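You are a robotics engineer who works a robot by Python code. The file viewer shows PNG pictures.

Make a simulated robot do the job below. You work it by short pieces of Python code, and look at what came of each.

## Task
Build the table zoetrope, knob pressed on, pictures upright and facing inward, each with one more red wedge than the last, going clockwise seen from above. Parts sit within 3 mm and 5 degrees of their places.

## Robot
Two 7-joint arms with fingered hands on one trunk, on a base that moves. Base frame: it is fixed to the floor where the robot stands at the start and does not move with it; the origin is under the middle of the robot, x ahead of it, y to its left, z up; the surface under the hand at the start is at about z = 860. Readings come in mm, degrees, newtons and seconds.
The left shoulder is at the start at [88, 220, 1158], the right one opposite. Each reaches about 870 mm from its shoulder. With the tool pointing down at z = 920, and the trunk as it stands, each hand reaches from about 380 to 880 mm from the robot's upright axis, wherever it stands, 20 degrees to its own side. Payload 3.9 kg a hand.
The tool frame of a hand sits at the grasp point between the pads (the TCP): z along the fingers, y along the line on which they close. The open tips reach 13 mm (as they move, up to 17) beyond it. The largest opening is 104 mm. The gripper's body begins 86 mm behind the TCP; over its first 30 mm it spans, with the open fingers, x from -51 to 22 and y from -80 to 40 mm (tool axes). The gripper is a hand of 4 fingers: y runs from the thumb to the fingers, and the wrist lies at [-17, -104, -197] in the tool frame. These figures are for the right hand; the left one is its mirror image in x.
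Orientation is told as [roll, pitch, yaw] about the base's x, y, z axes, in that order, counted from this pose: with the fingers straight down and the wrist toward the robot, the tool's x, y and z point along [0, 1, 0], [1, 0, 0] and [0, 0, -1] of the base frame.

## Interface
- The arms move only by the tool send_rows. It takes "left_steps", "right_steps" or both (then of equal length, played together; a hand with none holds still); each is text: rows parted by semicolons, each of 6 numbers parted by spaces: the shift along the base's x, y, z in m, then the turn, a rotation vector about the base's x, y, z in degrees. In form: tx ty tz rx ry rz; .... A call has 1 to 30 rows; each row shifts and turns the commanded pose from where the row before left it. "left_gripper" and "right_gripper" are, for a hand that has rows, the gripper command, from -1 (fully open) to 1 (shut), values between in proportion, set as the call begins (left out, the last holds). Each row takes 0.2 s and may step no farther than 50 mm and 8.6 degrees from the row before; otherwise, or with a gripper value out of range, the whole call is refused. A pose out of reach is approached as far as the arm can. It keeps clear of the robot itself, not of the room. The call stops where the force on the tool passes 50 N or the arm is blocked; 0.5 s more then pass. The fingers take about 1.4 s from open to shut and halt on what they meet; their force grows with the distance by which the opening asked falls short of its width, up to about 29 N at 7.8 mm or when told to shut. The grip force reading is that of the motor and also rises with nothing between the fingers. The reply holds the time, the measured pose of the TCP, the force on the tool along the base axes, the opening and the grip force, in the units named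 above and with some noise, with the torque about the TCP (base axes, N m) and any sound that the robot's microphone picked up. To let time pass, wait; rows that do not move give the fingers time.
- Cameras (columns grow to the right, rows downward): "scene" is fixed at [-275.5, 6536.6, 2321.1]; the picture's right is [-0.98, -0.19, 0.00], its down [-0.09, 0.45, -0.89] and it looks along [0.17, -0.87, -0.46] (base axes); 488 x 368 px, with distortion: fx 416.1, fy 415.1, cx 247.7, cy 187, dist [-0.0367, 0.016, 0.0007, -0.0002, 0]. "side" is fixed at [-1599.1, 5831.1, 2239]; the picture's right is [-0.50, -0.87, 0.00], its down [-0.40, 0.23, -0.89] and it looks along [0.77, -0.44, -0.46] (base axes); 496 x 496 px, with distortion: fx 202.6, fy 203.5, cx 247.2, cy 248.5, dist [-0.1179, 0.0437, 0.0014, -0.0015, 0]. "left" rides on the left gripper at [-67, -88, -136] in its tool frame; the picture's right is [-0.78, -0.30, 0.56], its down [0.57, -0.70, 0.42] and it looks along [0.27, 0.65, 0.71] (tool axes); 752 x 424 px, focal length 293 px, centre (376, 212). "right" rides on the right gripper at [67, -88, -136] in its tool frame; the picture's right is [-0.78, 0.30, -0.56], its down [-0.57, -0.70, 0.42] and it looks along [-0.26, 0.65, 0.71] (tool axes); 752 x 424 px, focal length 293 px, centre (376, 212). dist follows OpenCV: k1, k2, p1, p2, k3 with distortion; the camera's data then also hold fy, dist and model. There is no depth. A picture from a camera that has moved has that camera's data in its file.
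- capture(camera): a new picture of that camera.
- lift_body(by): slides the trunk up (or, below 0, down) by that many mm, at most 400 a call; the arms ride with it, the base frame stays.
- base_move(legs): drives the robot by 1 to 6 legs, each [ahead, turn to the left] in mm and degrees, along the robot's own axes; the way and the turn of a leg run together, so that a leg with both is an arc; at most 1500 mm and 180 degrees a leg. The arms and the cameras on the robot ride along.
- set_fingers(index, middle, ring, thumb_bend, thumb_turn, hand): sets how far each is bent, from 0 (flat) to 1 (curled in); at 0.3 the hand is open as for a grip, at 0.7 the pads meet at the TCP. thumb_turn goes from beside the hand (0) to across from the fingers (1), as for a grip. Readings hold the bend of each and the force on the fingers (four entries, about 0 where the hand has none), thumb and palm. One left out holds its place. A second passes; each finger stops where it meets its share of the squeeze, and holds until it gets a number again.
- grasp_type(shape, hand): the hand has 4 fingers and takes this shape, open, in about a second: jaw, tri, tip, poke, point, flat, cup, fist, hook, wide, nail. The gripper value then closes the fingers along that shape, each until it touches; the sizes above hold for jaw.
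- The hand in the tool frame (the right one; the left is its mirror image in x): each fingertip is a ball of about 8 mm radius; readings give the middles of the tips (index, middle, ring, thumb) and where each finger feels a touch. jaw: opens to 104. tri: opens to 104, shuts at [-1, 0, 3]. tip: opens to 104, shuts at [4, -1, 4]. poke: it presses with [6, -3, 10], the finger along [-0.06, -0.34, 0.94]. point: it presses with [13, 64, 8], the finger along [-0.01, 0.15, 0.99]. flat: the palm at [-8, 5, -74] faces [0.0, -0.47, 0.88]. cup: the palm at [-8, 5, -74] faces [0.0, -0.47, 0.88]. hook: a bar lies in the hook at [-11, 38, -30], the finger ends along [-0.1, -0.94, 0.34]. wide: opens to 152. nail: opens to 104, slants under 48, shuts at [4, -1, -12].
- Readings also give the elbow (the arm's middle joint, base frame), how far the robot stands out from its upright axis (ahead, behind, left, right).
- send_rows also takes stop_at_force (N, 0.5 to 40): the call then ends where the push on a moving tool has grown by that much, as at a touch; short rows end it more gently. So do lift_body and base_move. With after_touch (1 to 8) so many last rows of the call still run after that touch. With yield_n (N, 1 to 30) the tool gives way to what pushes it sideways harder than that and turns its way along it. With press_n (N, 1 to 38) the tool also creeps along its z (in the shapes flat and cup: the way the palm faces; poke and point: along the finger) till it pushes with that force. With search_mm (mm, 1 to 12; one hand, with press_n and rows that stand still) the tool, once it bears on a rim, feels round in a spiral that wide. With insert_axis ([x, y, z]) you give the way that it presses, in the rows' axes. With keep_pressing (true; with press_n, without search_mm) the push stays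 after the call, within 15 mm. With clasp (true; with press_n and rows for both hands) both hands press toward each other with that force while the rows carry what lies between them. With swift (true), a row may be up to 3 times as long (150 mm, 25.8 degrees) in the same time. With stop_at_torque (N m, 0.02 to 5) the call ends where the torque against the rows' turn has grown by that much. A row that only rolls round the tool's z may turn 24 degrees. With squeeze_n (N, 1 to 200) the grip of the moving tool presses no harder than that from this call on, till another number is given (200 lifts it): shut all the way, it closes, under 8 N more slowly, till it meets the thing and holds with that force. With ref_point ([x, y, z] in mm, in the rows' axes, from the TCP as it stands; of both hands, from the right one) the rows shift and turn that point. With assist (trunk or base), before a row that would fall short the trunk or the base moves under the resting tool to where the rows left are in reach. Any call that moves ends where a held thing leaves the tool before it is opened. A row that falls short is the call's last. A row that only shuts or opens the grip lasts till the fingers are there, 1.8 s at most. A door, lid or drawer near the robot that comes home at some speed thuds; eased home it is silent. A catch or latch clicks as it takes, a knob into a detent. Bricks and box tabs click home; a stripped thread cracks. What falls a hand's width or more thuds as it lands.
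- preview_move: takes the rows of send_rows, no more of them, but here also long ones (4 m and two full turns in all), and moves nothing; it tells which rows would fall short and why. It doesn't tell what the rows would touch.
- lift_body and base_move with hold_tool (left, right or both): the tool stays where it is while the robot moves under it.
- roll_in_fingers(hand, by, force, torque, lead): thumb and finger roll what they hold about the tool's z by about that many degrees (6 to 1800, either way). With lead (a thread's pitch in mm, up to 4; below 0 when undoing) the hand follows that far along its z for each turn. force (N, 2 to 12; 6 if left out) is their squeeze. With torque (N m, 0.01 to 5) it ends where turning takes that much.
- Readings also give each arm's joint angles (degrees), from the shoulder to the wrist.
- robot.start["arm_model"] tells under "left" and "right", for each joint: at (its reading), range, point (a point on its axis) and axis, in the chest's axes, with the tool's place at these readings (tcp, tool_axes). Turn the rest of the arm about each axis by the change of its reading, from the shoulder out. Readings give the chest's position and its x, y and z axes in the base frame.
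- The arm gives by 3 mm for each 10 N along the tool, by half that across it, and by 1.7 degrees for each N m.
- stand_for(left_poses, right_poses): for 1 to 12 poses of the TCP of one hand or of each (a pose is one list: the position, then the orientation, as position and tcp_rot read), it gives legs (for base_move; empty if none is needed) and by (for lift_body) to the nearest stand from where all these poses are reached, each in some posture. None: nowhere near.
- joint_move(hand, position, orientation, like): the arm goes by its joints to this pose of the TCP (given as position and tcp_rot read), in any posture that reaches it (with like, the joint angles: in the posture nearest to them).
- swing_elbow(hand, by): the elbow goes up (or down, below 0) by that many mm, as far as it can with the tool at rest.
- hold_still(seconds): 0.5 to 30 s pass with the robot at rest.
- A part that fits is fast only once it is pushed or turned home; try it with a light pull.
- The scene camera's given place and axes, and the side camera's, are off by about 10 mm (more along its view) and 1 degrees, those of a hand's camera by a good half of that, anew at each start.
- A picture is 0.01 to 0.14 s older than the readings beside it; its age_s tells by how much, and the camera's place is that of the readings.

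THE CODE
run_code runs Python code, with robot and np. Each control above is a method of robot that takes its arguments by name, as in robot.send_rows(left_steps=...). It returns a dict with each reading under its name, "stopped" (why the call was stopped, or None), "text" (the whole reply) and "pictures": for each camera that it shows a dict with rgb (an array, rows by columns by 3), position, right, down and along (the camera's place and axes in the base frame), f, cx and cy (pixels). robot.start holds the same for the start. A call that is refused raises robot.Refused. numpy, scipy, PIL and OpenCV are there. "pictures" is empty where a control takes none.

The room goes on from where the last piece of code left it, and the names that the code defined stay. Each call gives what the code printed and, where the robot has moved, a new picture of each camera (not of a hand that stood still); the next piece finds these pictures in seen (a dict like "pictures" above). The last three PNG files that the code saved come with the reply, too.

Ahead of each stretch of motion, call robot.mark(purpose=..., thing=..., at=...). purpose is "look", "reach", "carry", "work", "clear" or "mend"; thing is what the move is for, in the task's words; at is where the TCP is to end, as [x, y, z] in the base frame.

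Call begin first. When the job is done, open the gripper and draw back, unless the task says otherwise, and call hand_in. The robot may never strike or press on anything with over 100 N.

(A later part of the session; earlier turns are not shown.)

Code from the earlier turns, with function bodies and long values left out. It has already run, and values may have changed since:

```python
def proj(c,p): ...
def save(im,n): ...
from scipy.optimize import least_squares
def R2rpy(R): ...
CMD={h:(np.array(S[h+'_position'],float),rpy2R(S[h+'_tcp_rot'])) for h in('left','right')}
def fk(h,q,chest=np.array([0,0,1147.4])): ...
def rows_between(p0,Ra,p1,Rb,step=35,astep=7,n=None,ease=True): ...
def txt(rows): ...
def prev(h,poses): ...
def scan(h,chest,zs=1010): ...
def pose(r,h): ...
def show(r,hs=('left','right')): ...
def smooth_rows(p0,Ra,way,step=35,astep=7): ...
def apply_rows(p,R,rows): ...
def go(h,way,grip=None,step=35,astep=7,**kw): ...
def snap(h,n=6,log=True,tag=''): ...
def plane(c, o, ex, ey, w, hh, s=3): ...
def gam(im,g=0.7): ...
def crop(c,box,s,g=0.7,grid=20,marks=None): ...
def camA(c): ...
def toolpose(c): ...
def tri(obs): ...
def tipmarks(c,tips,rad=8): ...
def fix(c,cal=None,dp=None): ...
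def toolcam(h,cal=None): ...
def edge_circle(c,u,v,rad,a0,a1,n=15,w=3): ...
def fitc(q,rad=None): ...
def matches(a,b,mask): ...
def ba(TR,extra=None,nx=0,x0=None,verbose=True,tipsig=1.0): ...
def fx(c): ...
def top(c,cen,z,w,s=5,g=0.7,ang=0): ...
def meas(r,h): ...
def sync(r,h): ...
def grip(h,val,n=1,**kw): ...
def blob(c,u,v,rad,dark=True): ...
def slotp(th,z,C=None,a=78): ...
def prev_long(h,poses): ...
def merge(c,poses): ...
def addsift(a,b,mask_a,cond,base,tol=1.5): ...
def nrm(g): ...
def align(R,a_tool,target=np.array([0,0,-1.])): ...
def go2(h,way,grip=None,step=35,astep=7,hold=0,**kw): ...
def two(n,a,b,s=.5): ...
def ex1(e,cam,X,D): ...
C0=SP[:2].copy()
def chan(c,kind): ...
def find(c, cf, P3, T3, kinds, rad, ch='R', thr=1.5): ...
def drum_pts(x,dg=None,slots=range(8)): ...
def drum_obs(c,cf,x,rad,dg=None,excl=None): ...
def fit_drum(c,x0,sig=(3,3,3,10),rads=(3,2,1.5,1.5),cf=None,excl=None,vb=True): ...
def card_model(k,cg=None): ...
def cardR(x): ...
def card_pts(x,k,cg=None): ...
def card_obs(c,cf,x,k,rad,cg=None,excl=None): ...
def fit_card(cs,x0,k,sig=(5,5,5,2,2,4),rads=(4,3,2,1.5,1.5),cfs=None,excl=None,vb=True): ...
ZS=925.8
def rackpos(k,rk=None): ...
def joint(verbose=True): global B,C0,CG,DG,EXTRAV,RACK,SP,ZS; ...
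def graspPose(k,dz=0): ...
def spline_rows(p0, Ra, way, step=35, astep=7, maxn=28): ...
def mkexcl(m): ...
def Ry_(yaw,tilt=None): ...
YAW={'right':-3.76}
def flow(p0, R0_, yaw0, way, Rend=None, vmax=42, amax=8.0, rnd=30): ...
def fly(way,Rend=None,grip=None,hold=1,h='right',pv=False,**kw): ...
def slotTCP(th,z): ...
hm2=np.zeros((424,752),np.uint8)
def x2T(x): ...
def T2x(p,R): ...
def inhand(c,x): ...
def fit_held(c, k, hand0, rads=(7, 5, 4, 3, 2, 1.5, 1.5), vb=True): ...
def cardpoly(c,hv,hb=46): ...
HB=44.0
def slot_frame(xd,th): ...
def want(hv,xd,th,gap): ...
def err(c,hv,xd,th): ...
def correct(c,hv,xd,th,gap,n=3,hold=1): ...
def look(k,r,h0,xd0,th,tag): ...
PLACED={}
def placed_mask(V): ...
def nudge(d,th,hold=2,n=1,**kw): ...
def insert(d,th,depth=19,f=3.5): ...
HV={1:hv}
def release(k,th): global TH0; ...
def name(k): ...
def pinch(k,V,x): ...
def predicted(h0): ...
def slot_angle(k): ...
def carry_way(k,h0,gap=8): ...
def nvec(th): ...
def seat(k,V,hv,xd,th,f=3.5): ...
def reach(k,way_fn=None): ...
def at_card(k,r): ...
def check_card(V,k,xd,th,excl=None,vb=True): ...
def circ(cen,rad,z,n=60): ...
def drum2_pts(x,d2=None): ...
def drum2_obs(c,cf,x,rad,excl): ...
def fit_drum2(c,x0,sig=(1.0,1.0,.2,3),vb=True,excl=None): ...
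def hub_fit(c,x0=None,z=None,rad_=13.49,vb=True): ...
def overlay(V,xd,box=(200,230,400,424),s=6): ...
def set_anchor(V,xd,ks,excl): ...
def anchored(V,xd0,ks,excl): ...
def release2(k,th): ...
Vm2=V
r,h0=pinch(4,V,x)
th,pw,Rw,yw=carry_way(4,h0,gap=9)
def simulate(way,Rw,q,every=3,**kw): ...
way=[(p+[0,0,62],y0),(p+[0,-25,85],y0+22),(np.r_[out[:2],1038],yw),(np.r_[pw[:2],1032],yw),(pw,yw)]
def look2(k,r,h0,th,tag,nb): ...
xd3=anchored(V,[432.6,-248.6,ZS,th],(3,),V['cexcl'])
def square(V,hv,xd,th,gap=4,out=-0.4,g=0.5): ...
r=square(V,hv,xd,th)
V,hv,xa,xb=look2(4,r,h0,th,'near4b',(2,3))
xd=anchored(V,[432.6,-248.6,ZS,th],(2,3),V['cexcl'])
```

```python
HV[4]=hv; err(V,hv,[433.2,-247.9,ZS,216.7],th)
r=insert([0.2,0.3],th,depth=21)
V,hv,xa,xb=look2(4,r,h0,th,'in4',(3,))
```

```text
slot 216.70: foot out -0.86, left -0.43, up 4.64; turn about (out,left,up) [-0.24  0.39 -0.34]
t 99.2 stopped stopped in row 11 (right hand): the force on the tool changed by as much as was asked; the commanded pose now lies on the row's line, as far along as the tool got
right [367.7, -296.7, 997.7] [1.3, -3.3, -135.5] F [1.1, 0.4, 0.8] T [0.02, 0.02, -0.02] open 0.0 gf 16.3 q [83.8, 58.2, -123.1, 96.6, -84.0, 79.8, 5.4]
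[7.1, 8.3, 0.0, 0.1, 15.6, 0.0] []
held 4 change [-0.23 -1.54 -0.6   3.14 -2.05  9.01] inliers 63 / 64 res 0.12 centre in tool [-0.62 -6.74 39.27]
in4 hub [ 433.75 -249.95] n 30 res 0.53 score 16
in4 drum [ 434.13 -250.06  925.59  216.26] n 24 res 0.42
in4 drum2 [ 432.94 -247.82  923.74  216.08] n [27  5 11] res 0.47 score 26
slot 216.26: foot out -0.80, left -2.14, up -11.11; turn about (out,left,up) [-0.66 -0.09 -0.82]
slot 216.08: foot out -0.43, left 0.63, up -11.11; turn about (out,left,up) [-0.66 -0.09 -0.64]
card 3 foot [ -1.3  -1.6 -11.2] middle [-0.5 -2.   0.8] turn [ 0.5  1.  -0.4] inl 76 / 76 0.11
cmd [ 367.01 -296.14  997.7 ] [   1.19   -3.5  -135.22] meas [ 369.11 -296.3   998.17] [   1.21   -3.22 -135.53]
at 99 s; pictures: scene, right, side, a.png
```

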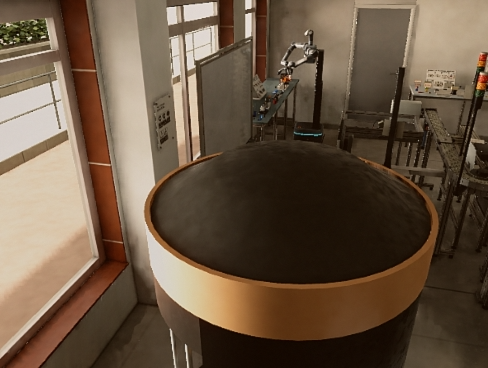

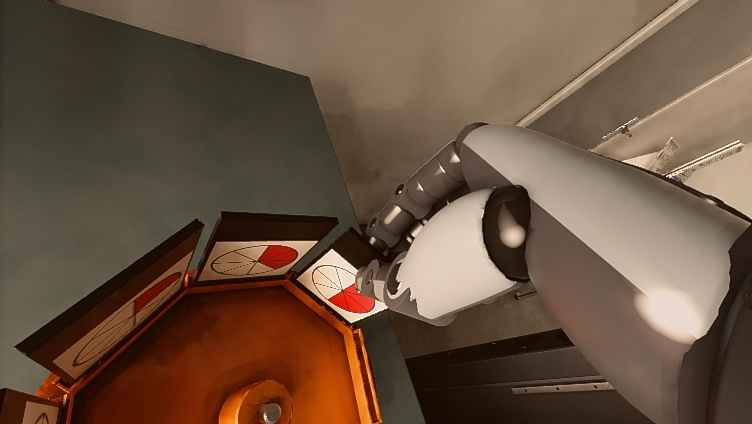

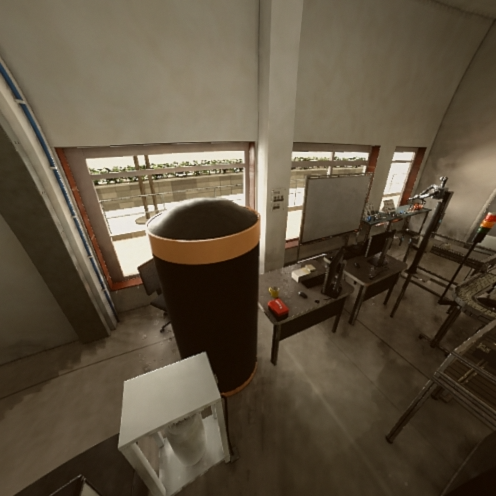

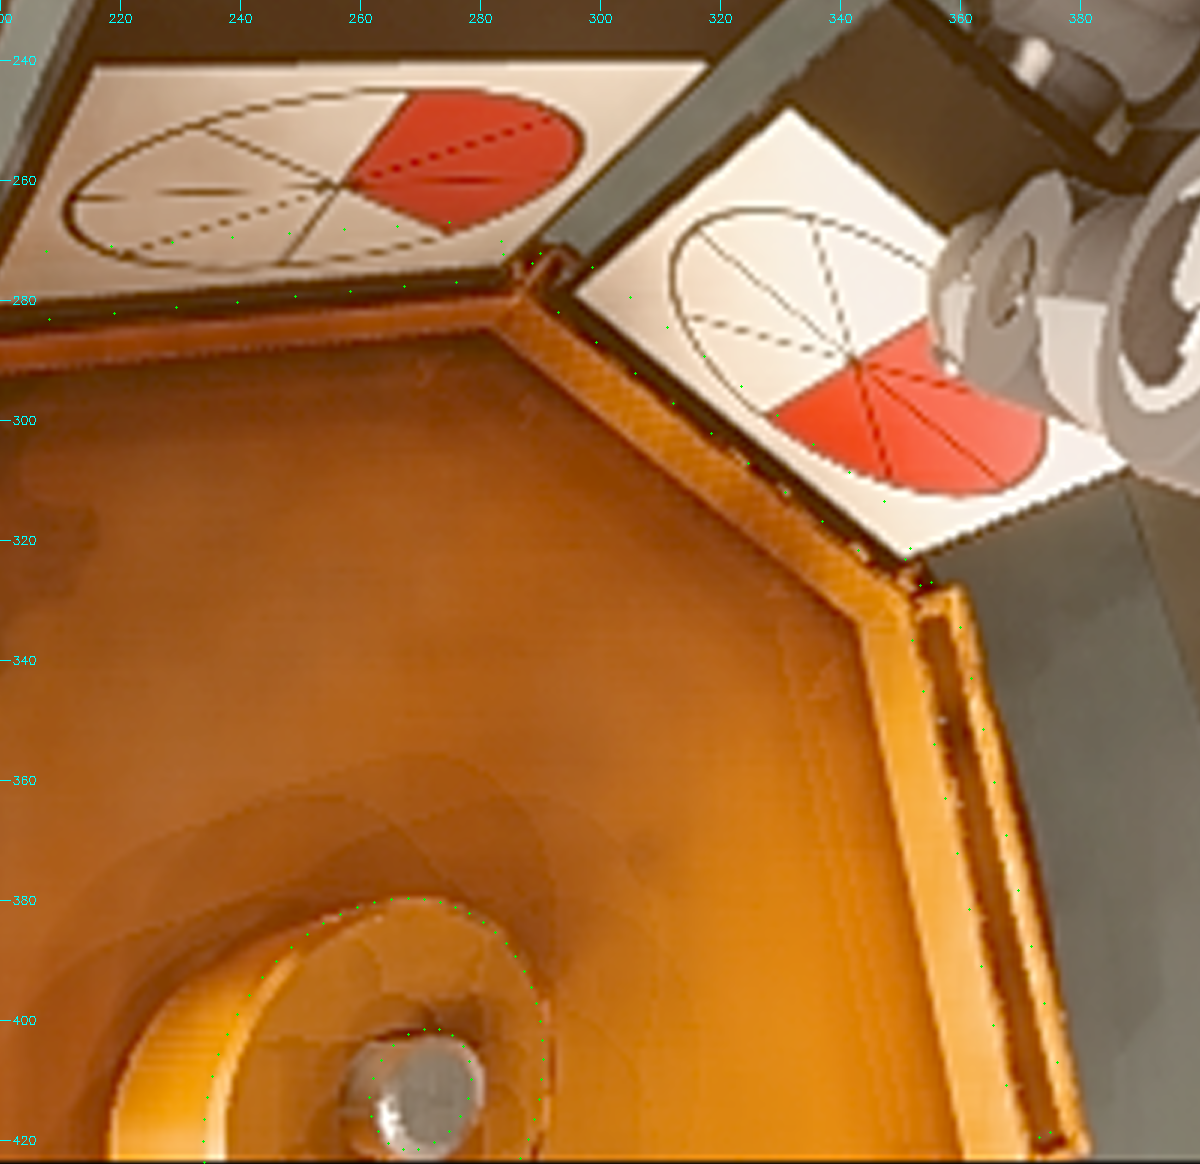

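```python
def release2(k,th,inw=1.0,g=0.81):
    robot.mark(purpose='clear',thing=name(k),at=[float(v) for v in (CMD['right'][0]+[0,0,40]).round()])
    rows=[np.r_[-inw*nvec(th)/1000,0,0,0]]+[np.zeros(6)]*4
    r=robot.send_rows(right_steps=txt(rows),right_gripper=g); CMD['right']=apply_rows(*CMD['right'],rows); show(r,('right',)); print(r['right_fingertips'],r['right_finger forces'])
    V=snap('right',6,tag='rel%d'%k); merge(V,[r['right_position']]); PLACED[k]=th
    V['cexcl']=mkexcl(np.maximum(hm2,np.roll(hm2,(6,-3),(0,1)))); V['dexcl']=mkexcl(np.maximum(hm2,placed_mask(V)))
    return r,V
def survey(V,ks,xd0):
    # centre and angle of the drum that best put these cards' feet in their slots
    xs={k:check_card(V,k,xd0,PLACED[k],V['cexcl']) for k in ks}
    feet={k:x[:3]+cardR(x)@[2,0,-HB] for k,x in xs.items()}
    def f(y):
        out=[]
        for k in ks:
            o,Rs,a=slot_frame(np.r_[y[:2],ZS,y[2]],PLACED[k]); e=Rs.T@(feet[k]-o); out+=[(e[0]+.8)/.3,e[1]/.6,(((xs[k][5]-a+180)%360)-180)/.6]
        return np.r_[out,(y[:2]-xd0[:2])/.8]
    s=least_squares(f,[xd0[0],xd0[1],xd0[3]],loss='soft_l1'); print('survey',s.x.round(2),s.fun.round(1))
    save(crop(V,(0,180,480,424),2.6,0.6,marks=np.vstack([proj(fx(V),card_pts(x_,k)[0]) for k,x_ in xs.items()])),'a.png')
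    return np.r_[s.x[:2],ZS,s.x[2]]
r,V=release2(4,216.3,inw=1.4)
y=hub_fit(V); xd=survey(V,(2,3,4),np.r_[y,ZS,216.3]); Vr4=V; xdr4=xd
way=reach(5); fly(way,pv=True,amax=8.5)
```

```text
t 100.6 stopped None
right [369.0, -296.6, 998.1] [1.3, -3.3, -135.5] F [-0.1, 0.4, 0.7] T [0.06, -0.01, -0.02] open 9.2 gf 0.1 q [83.8, 58.0, -123.0, 96.4, -83.9, 79.8, 5.4]
[[7.8, 12.1, 4.2], [-11.0, 11.8, 4.2], [-30.5, -7.5, -55.8], [-0.3, -13.3, 2.9]] [0.0, 0.0, 0.0, 0.1, 0.0, 0.0]
rel4 hub [ 432.73 -249.65] n 31 res 0.26 score 23
card 2 foot [ -0.7  -0.1 -10.8] middle [ 0.  -0.7  1.2] turn [ 0.7  0.9 -1.2] inl 71 / 74 0.13
card 3 foot [ -1.1  -0.8 -11.2] middle [-0.2 -0.6  0.8] turn [-0.2  1.2 -0.4] inl 76 / 76 0.11
card 4 foot [ -1.   -1.5 -10.6] middle [-0.4 -0.4  1.4] turn [-1.3  0.6 -1.1] inl 53 / 58 0.15
survey [ 432.96 -249.43  215.49] [ 0.4  1.2 -0.7 -0.3  0.1  0.7  0.5 -0.6 -0.5  0.3  0.3]
35 rows: every row is in reach
at 101 s; pictures: scene, right, side, a.png
```

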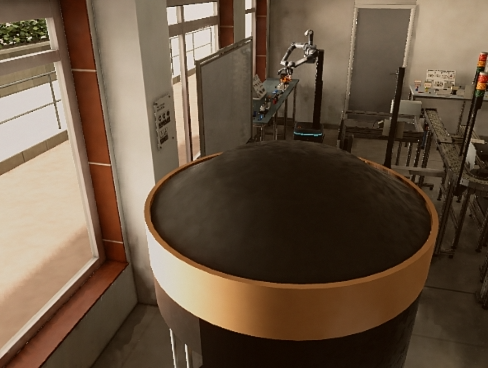

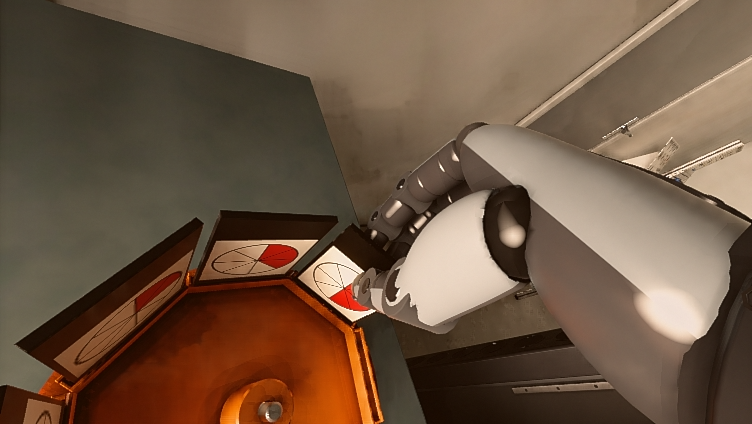

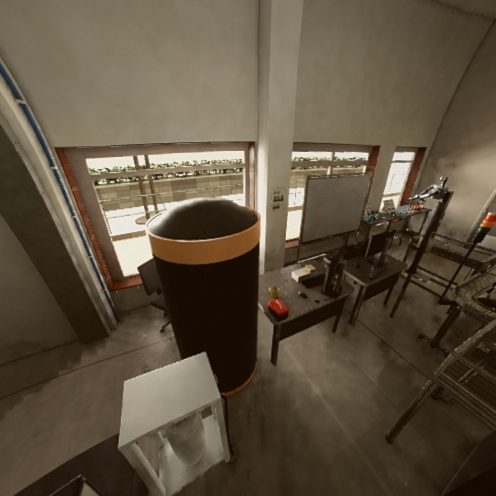

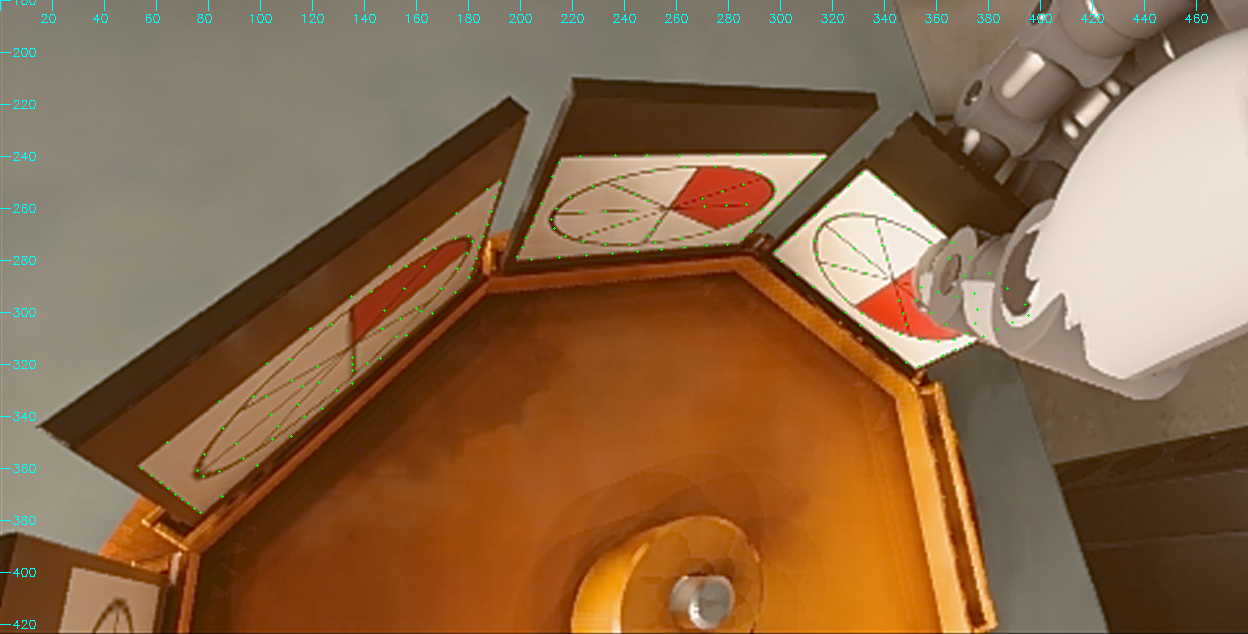

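```python
def set_angle(k,a):
    for j in list(PLACED): PLACED[j]=(lambda v:v if v>-112 else v+360)((a if a<100 or k>=5 and False else (a-360 if k>=4 else a))+45*(k-j)) if True else 0
def set_angle(k,a):
    a1=((a+45*(k-1))+180)%360-180
    for j in list(PLACED): v=a1-45*(j-1); PLACED[j]=v if j<=3 else v+360
set_angle(4,xd[3]); print(PLACED)
r=fly(way,grip=0.42,hold=2,amax=8.5)
V,x=at_card(5,r)
```

```text
{1: np.float64(-9.512993112037293), 2: np.float64(-54.51299311203729), 3: np.float64(-99.5129931120373), 4: np.float64(215.4870068879627)}
t 109.3 stopped None
right [399.3, 172.6, 951.3] [0.1, -0.1, -3.8] F [0.2, -0.6, -0.6] T [0.0, 0.01, -0.01] open 28.1 gf 0.1 q [82.3, -2.1, -118.0, 90.2, 40.7, -73.6, 137.9]
cmd [399.9 174.3 952.9] [-0.   0.  -3.8] [0.0, 0.0, 0.0, 0.0, 0.0, 0.0]
card 5 [397.66 174.07 911.44  -0.24  -0.05  -4.07] sd [0.17 0.14 0.32 0.36 0.18 0.35] n [51] res 0.17
expected [397.11 173.49 911.35  -0.01  -0.03  -3.75] in tool [ 1.18 -1.16 40.79]
at 109 s; pictures: scene, right, side, b.png
```

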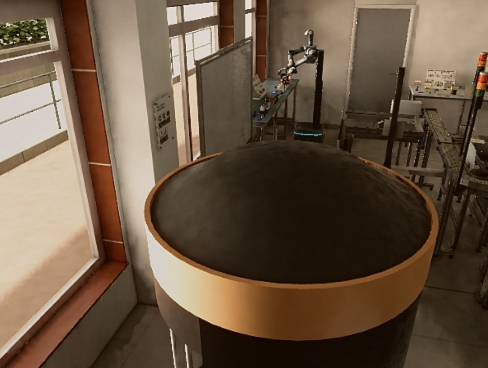

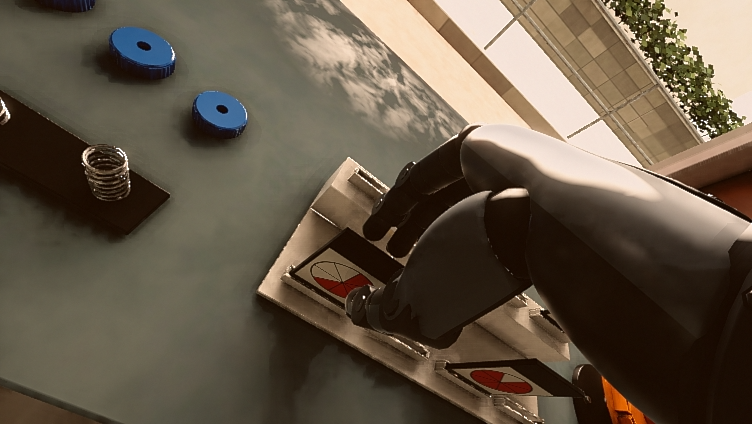

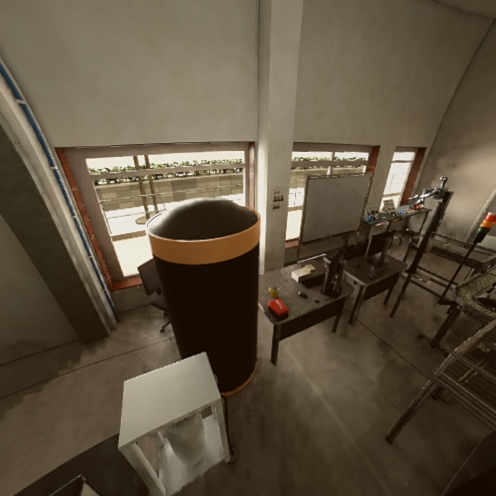

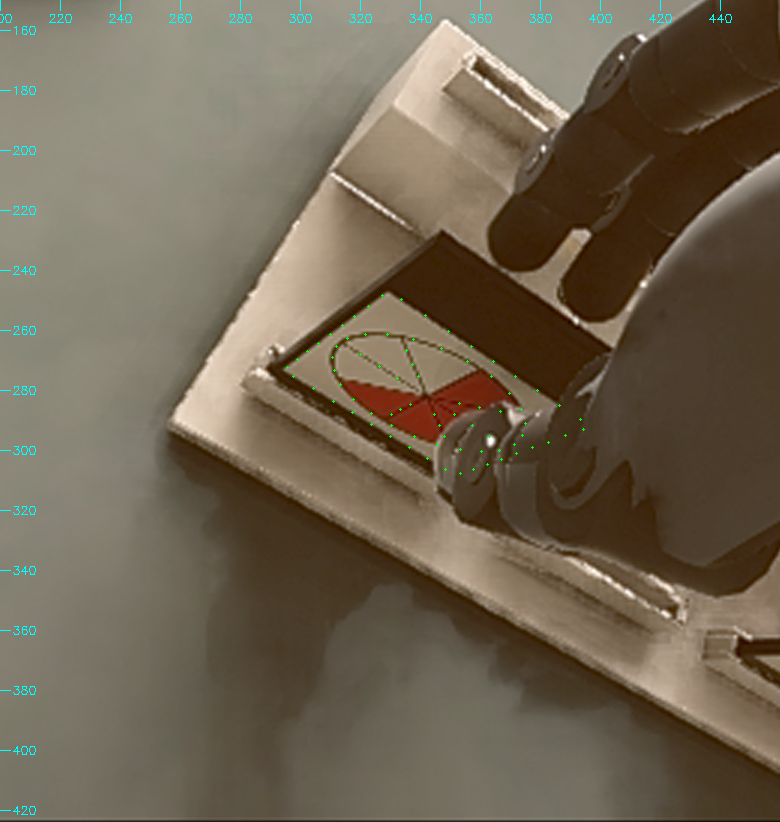

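```python
YPRED=np.array([0.2,-.9,-.4,3.1,-0.8,3.0])
r,h0=pinch(5,V,x)
th,pw,Rw,yw=carry_way(5,h0,gap=9); p=CMD['right'][0]; y0=YAW['right']; print(th,pw,yw)
robot.mark(purpose='carry',thing=name(5),at=[float(v) for v in (pw-[0,0,21]).round()])
out=pw+14*nvec(th)+6*nvec(th-90)
way=[(p+[0,0,62],y0),(p+[0,-45,118],y0+18),(np.array([368,-70,1070.]),y0+(yw-y0)*.62),(np.r_[out[:2],1040],yw),(np.r_[pw[:2],1030],yw),(pw,yw)]
fly(way,Rend=Rw,pv=True,amax=8.5,rnd=16); simulate(way,Rw,r['right_joint angles'],amax=8.5,rnd=16)
```

```text
shift [0.5 0.6 0.1]
t 111.9 stopped None
right [398.2, 174.0, 951.3] [0.1, -0.2, -3.8] F [0.2, 0.4, -0.5] T [0.0, -0.02, -0.02] open 0.0 gf 16.1 q [79.8, -1.3, -116.5, 89.6, 38.8, -75.0, 136.0]
[9.8, 5.9, 0.0, 0.1, 15.3, 0.0] [[8.0, 0.4, 4.8], [-10.7, 2.2, 2.5], None, [-0.2, -2.8, 3.0]]
in tool [ 0.54 -1.21 40.12]
170.4870068879627 [ 354.51438902 -235.03654094 1018.510283  ] 173.83525356055463
27 rows: every row is in reach
0 [400. 175. 963.] [-0.  0. -4.] [  81.   -0. -115.   91.   40.  -76.  135.] 0.0
3 [ 400.  148. 1048.] [-0.  0.  7.] [  90.   14. -110.  111.   39.  -75.  128.] 0.0
6 [ 394.   91. 1071.] [ 0. -0. 32.] [  95.   33. -119.  126.   22.  -56.  114.] 0.0
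9 [ 385.   36. 1071.] [ 0. -1. 57.] [  95.   48. -127.  128.    4.  -30.   98.] 0.0
12 [ 376.  -18. 1070.] [ 0. -2. 82.] [  97.   58. -133.  124.   -7.   -2.   83.] 0.0
15 [ 367.  -73. 1069.] [  1.  -2. 108.] [  98.   62. -135.  117.  -15.   24.   68.] 0.0
18 [ 358. -132. 1058.] [  1.  -3. 133.] [  98.   62. -137.  108.  -23.   45.   51.] 0.0
21 [ 348. -190. 1047.] [  1.  -3. 158.] [  98.   59. -140.  102.  -33.   59.   36.] 0.0
24 [ 354. -235. 1026.] [  1.  -3. 174.] [  97.   56. -142.   97.  -40.   64.   24.] 0.0
25 [ 355. -235. 1019.] [  1.  -3. 174.] [  96.   55. -142.   96.  -40.   64.   23.] 0.0
at 112 s; pictures: scene, right, side
```

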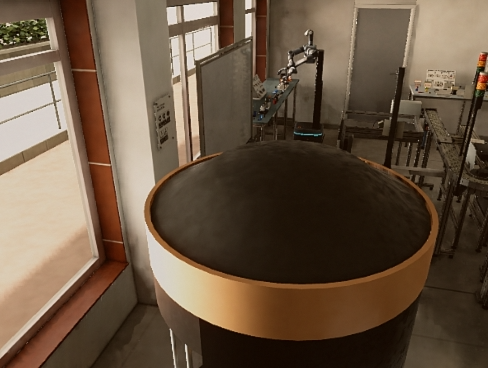

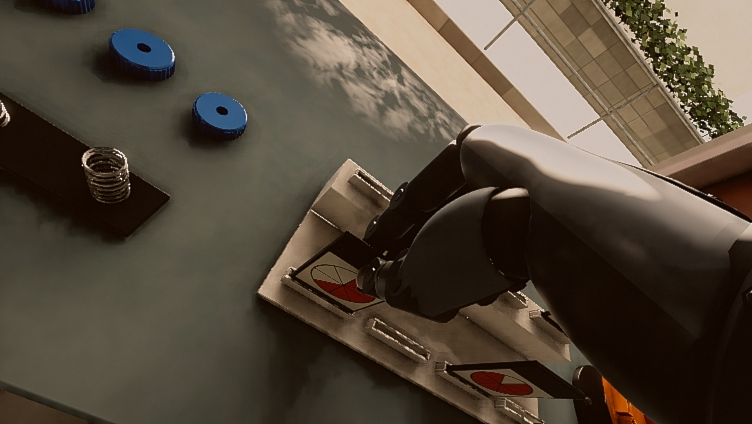

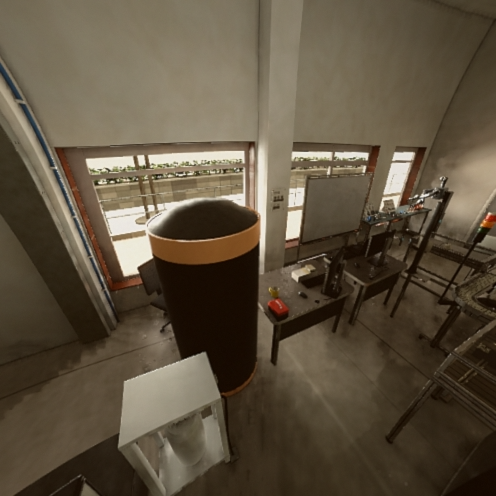

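```python
h0=(np.array([h0[0][0],-3.0,h0[0][2]]),h0[1])
th,pw,Rw,yw=carry_way(5,h0,gap=9); out=pw+14*nvec(th)+8*nvec(th-90)
way=[(p+[0,0,62],y0),(p+[0,-45,118],y0+18),(np.array([368,-70,1070.]),y0+(yw-y0)*.62),(np.r_[out[:2],1040],yw),(np.r_[pw[:2],1030],yw),(pw,yw)]
r=fly(way,Rend=Rw,amax=8.5,rnd=16,hold=3)
def look3(k,r,h0,th,tag,nb):
    V=snap('right',8,tag=tag); merge(V,[r['right_position']])
    hv=fit_held(V,k,h0); cp=cardpoly(V,hv); V['dexcl']=mkexcl(np.maximum(cp,placed_mask(V))); V['cexcl']=mkexcl(cp)
    y=hub_fit(V); xs=survey(V,nb,np.r_[y,ZS,th]); err(V,hv,xs,th)
    xa=fit_drum(V,xs,sig=(.5,.5,.2,1),excl=V['dexcl']); err(V,hv,xa,th)
    print('cmd',CMD['right'][0].round(2),R2rpy(CMD['right'][1]).round(2),'meas',toolpose(V)[0].round(2),R2rpy(toolpose(V)[1]).round(2))
    save(overlay(V,xs),'b.png'); return V,hv,xs,xa
V,hv,xs,xa=look3(5,r,h0,th,'near5',(3,4))
```

```text
t 118.5 stopped None
right [352.2, -235.4, 1017.7] [1.3, -3.1, 173.7] F [-0.6, 0.5, 0.0] T [0.0, -0.02, 0.01] open 0.0 gf 15.8 q [83.0, 62.4, -123.6, 94.6, -53.7, 71.3, 31.7]
cmd [ 352.8 -234.8 1018.5] [  1.   -3.1 173.8] [9.9, 5.0, 0.0, 0.1, 14.9, 0.0]
held 5 change [ 0.34 -0.34 -0.29  2.39 -0.68 -1.21] inliers 56 / 60 res 0.14 centre in tool [ 0.38 -4.89 39.72]
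near5 hub [ 432.48 -249.45] n 17 res 0.22 score 14
card 3 foot [ -1.3   0.5 -11.6] middle [-0.1  0.6  0.4] turn [-0.1  1.5  0.7] inl 63 / 68 0.17
card 4 foot [ -1.   -0.1 -11.5] middle [-0.2  0.8  0.5] turn [-1.1  1.   0. ] inl 67 / 74 0.16
survey [ 432.48 -248.99  170.79] [-0.1  0.2  0.6  0.1 -0.3 -0.5 -0.   0.6]
slot 170.79: foot out 2.46, left 0.87, up 7.93; turn about (out,left,up) [ 0.26 -0.78  3.72]
near5 drum [ 433.94 -247.64  925.65  171.07] n 56 res 0.27
slot 171.07: foot out 3.71, left 2.04, up 7.93; turn about (out,left,up) [ 0.26 -0.78  3.44]
cmd [ 352.75 -234.75 1018.51] [  0.97  -3.11 173.84] meas [ 352.82 -235.52 1017.51] [  1.2   -3.14 173.64]
at 119 s; pictures: scene, right, side, a.png, b.png
```

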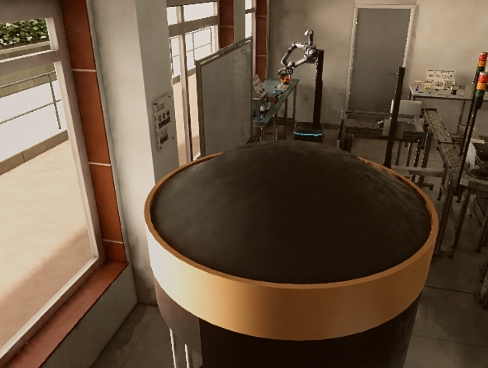

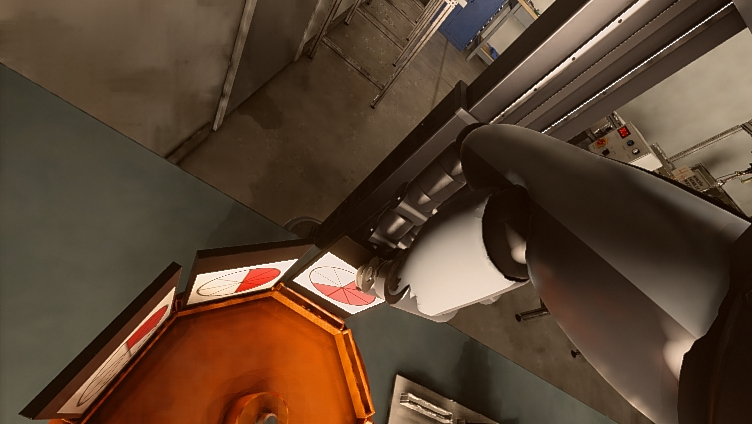

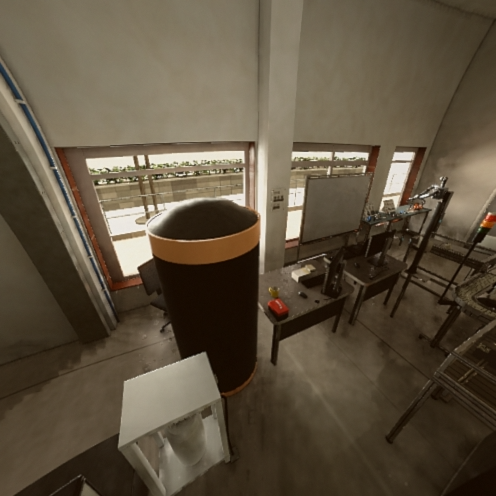

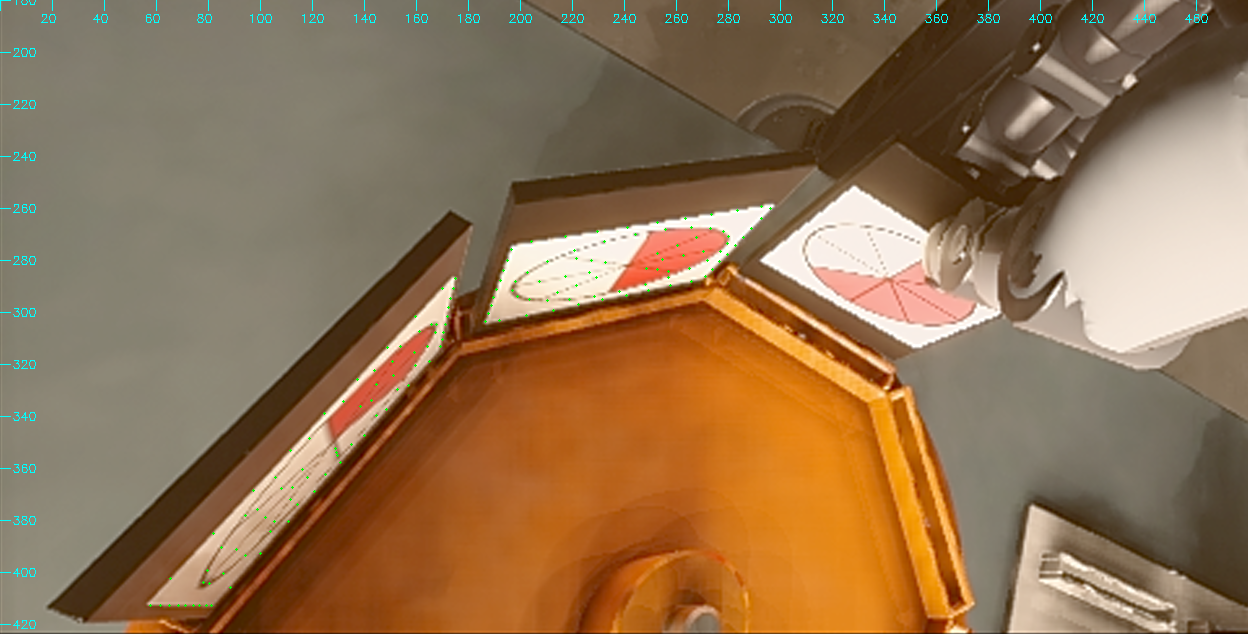

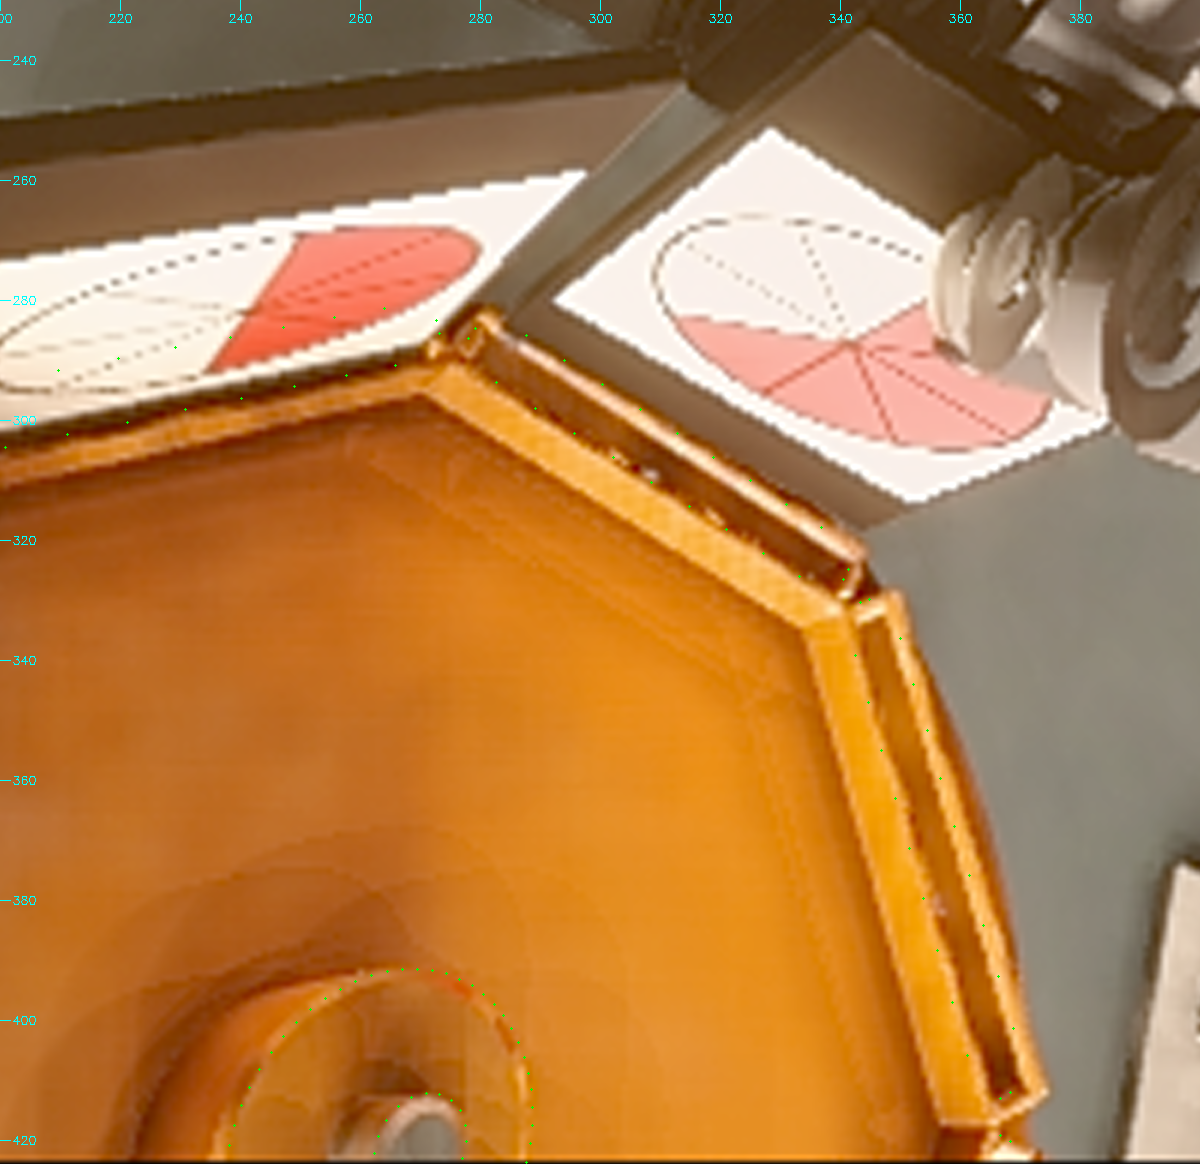

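```python
xd=xs.copy(); xd[3]-=0.3
r=square(V,hv,xd,th,gap=4,out=-0.5,g=0.3)
V,hv,xs,xa=look3(5,r,h0,th,'near5b',(3,4))
```

```text
t 119.8 stopped None
right [355.2, -236.1, 1014.1] [0.9, -2.3, 169.8] F [0.6, -0.5, 1.0] T [-0.01, -0.01, -0.02] open 0.0 gf 16.1 q [82.0, 63.3, -123.3, 94.2, -52.6, 69.5, 33.0]
held 5 change [ 0.1  -0.34 -0.23  2.53  0.17 -2.52] inliers 58 / 61 res 0.15 centre in tool [ 0.61 -5.02 39.75]
near5b hub [ 432.56 -250.38] n 22 res 0.33 score 14
card 3 foot [ -1.5   0.9 -11.9] middle [-0.1  0.5  0.1] turn [0.5 1.6 0.6] inl 52 / 59 0.22
card 4 foot [ -1.3   0.  -11.2] middle [-0.3  0.8  0.8] turn [-0.9  1.2  0. ] inl 60 / 71 0.19
survey [ 432.76 -249.78  170.91] [-0.2  0.5  0.4  0.1 -0.3 -0.7  0.2  0.8]
slot 170.91: foot out -1.95, left 0.62, up 3.99; turn about (out,left,up) [0.76 0.31 1.19]
near5b drum [ 433.99 -248.41  925.73  170.74] n 51 res 0.31
slot 170.74: foot out -0.95, left 2.38, up 3.99; turn about (out,left,up) [0.76 0.31 1.36]
cmd [ 354.47 -234.29 1014.27] [  0.72  -2.32 169.83] meas [ 356.02 -236.19 1013.59] [  0.88  -2.17 169.92]
at 120 s; pictures: scene, right, side, a.png, b.png
```

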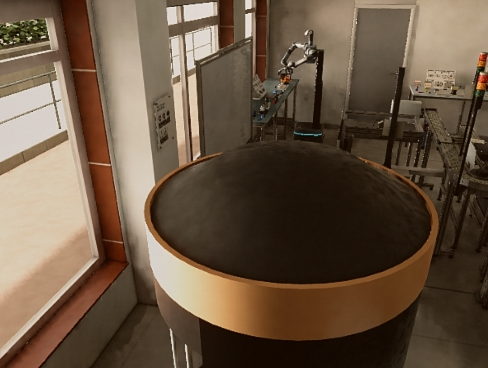

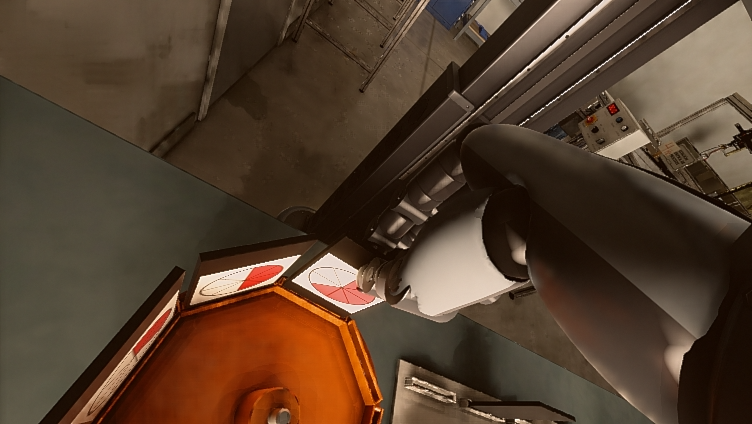

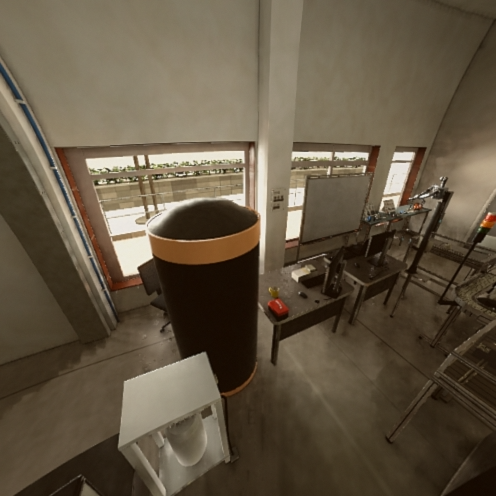

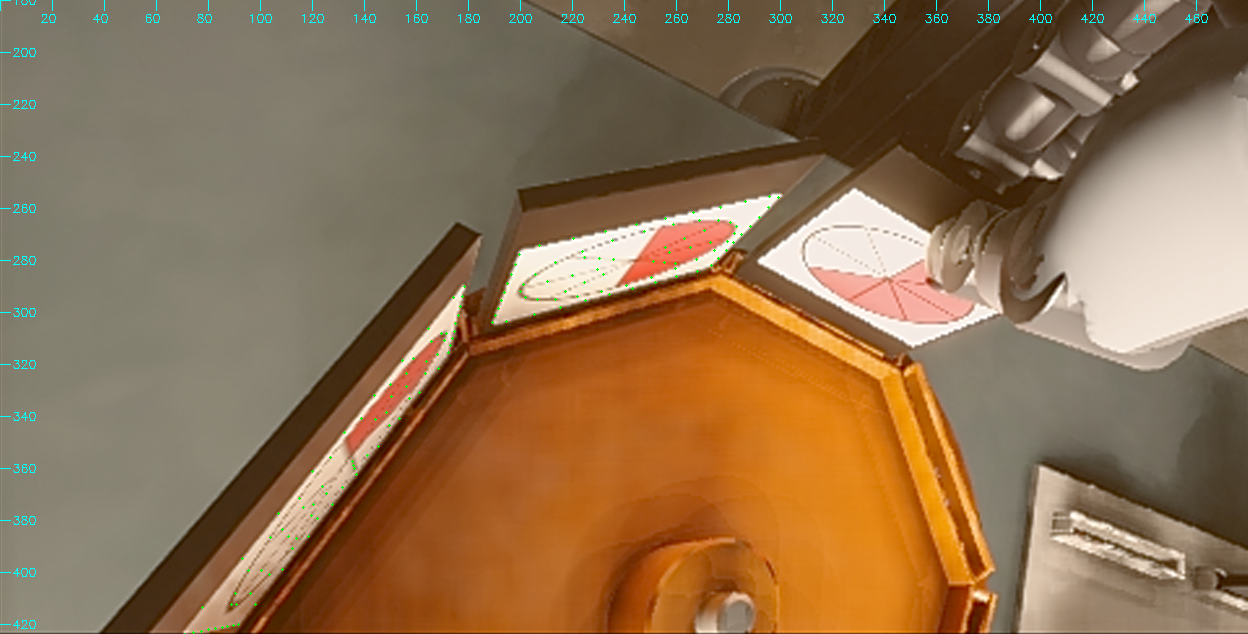

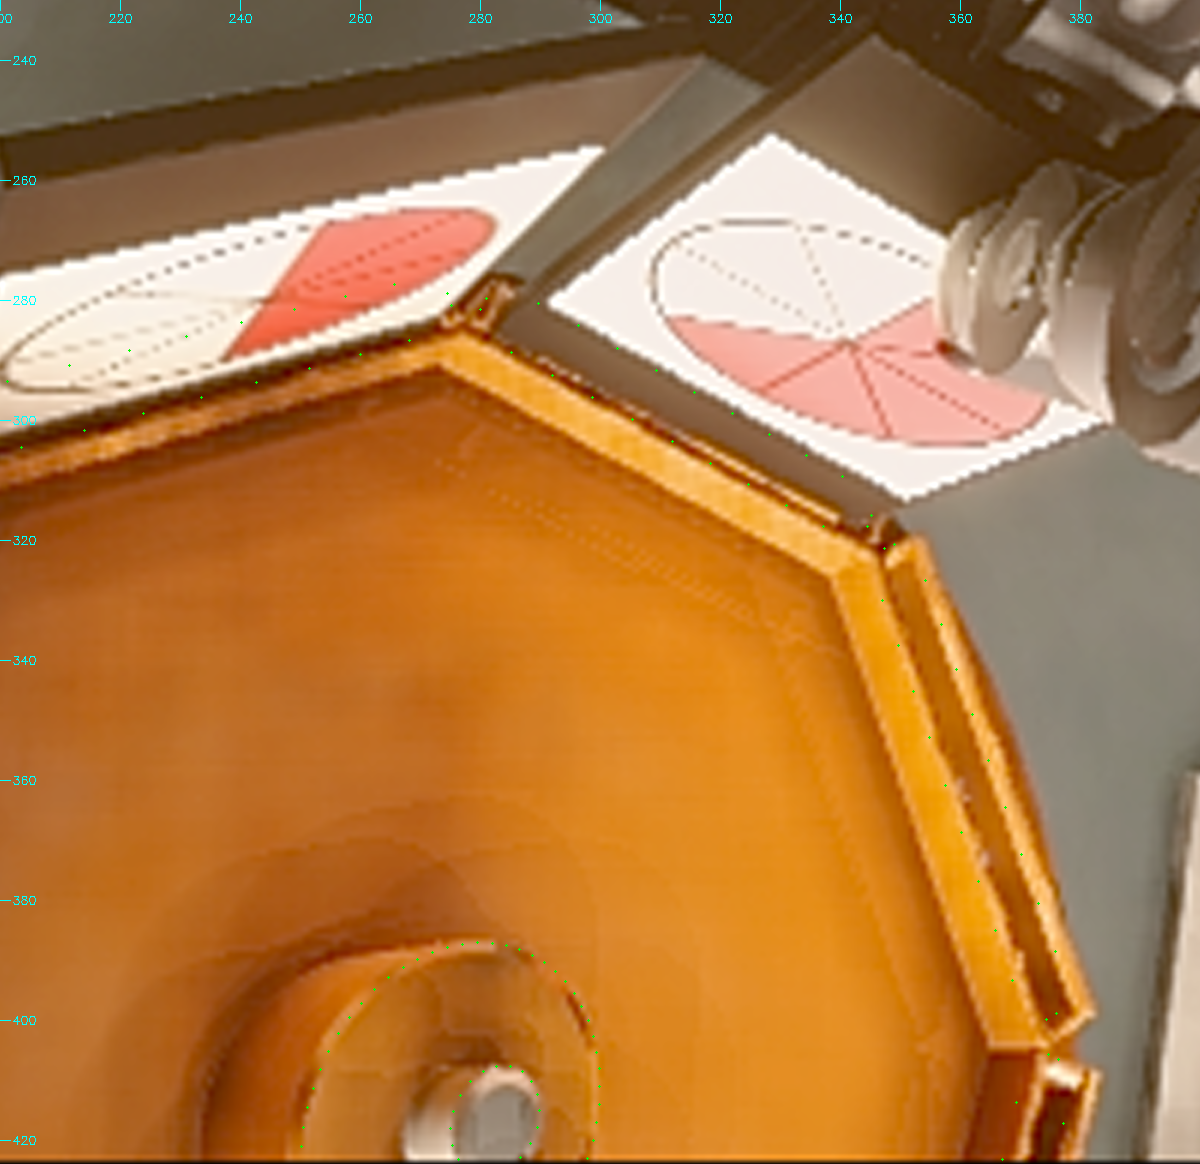

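```python
def seat2(V,hv,xd,th,out=-0.4,gain=0.8,f=3.5):
    p,R=toolpose(V); e,rot=err(V,hv,xd,th); gap=min(e[2],3.5)
    pw,Rw,a=want(hv,xd,th,gap); pc,Rc=CMD['right']
    pw=pw+out*nvec(th)-(1-gain)*((out-e[0])*nvec(th)-e[1]*nvec(th+90))
    rows=rows_between(pc,Rc,pc+(pw-p),Rw@R.T@Rc,n=2)+[np.zeros(6)]+[np.array([0,0,-.0012,0,0,0])]*2+[np.array([0,0,-.002,0,0,0])]*9
    r=robot.send_rows(right_steps=txt(rows),stop_at_force=f); show(r,('right',)); print(r['right_finger forces'],[l for l in r['text'].split('\n') if 'sound' in l or 'click' in l])
    pa,Ra=apply_rows(pc,Rc,rows)
    if r['stopped']: pa[2]=r['right_position'][2]
    CMD['right']=(pa,Ra); YAW['right']=th+((R2rpy(Ra)[2]-th+180)%360-180); return r
HV[5]=hv
r=seat2(V,hv,0.65*xs+0.35*xa,th)
V,hv,xs,xa=look3(5,r,h0,th,'in5',(4,))
```

```text
slot 170.85: foot out -1.60, left 1.23, up 3.99; turn about (out,left,up) [0.76 0.31 1.25]
t 123.2 stopped stopped in row 14 (right hand): the force on the tool changed by as much as was asked; the commanded pose now lies on the row's line, as far along as the tool got
right [354.0, -234.5, 997.4] [0.1, -2.5, 168.3] F [-0.2, -0.3, 0.7] T [0.03, -0.01, 0.0] open 0.0 gf 16.0 q [79.4, 62.4, -122.8, 92.3, -51.6, 68.1, 31.9]
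[11.0, 5.5, 0.0, 0.0, 16.2, 0.0] []
held 5 change [ 0.13 -0.29 -0.31  2.87 -0.45 -1.79] inliers 59 / 61 res 0.13 centre in tool [ 0.28 -5.16 39.66]
in5 hub [ 431.22 -250.7 ] n 24 res 0.29 score 18
card 4 foot [ -1.8  -1.  -11.8] middle [-0.7 -1.4  0.2] turn [ 0.5  1.3 -0.9] inl 68 / 77 0.17
survey [ 432.   -250.31  169.66] [-0.3  0.  -0.   1.   0.5]
slot 169.66: foot out -0.56, left -1.14, up -12.15; turn about (out,left,up) [-0.74  0.26  0.05]
in5 drum [ 433.96 -249.83  925.68  170.13] n 36 res 0.29
slot 170.13: foot out 1.27, left -0.98, up -12.15; turn about (out,left,up) [-0.74  0.26 -0.42]
cmd [ 353.99 -234.31  997.4 ] [ -0.03  -2.65 168.61] meas [ 354.33 -235.19  997.4 ] [ -0.01  -2.59 168.31]
at 123 s; pictures: scene, right, side, a.png, b.png
```

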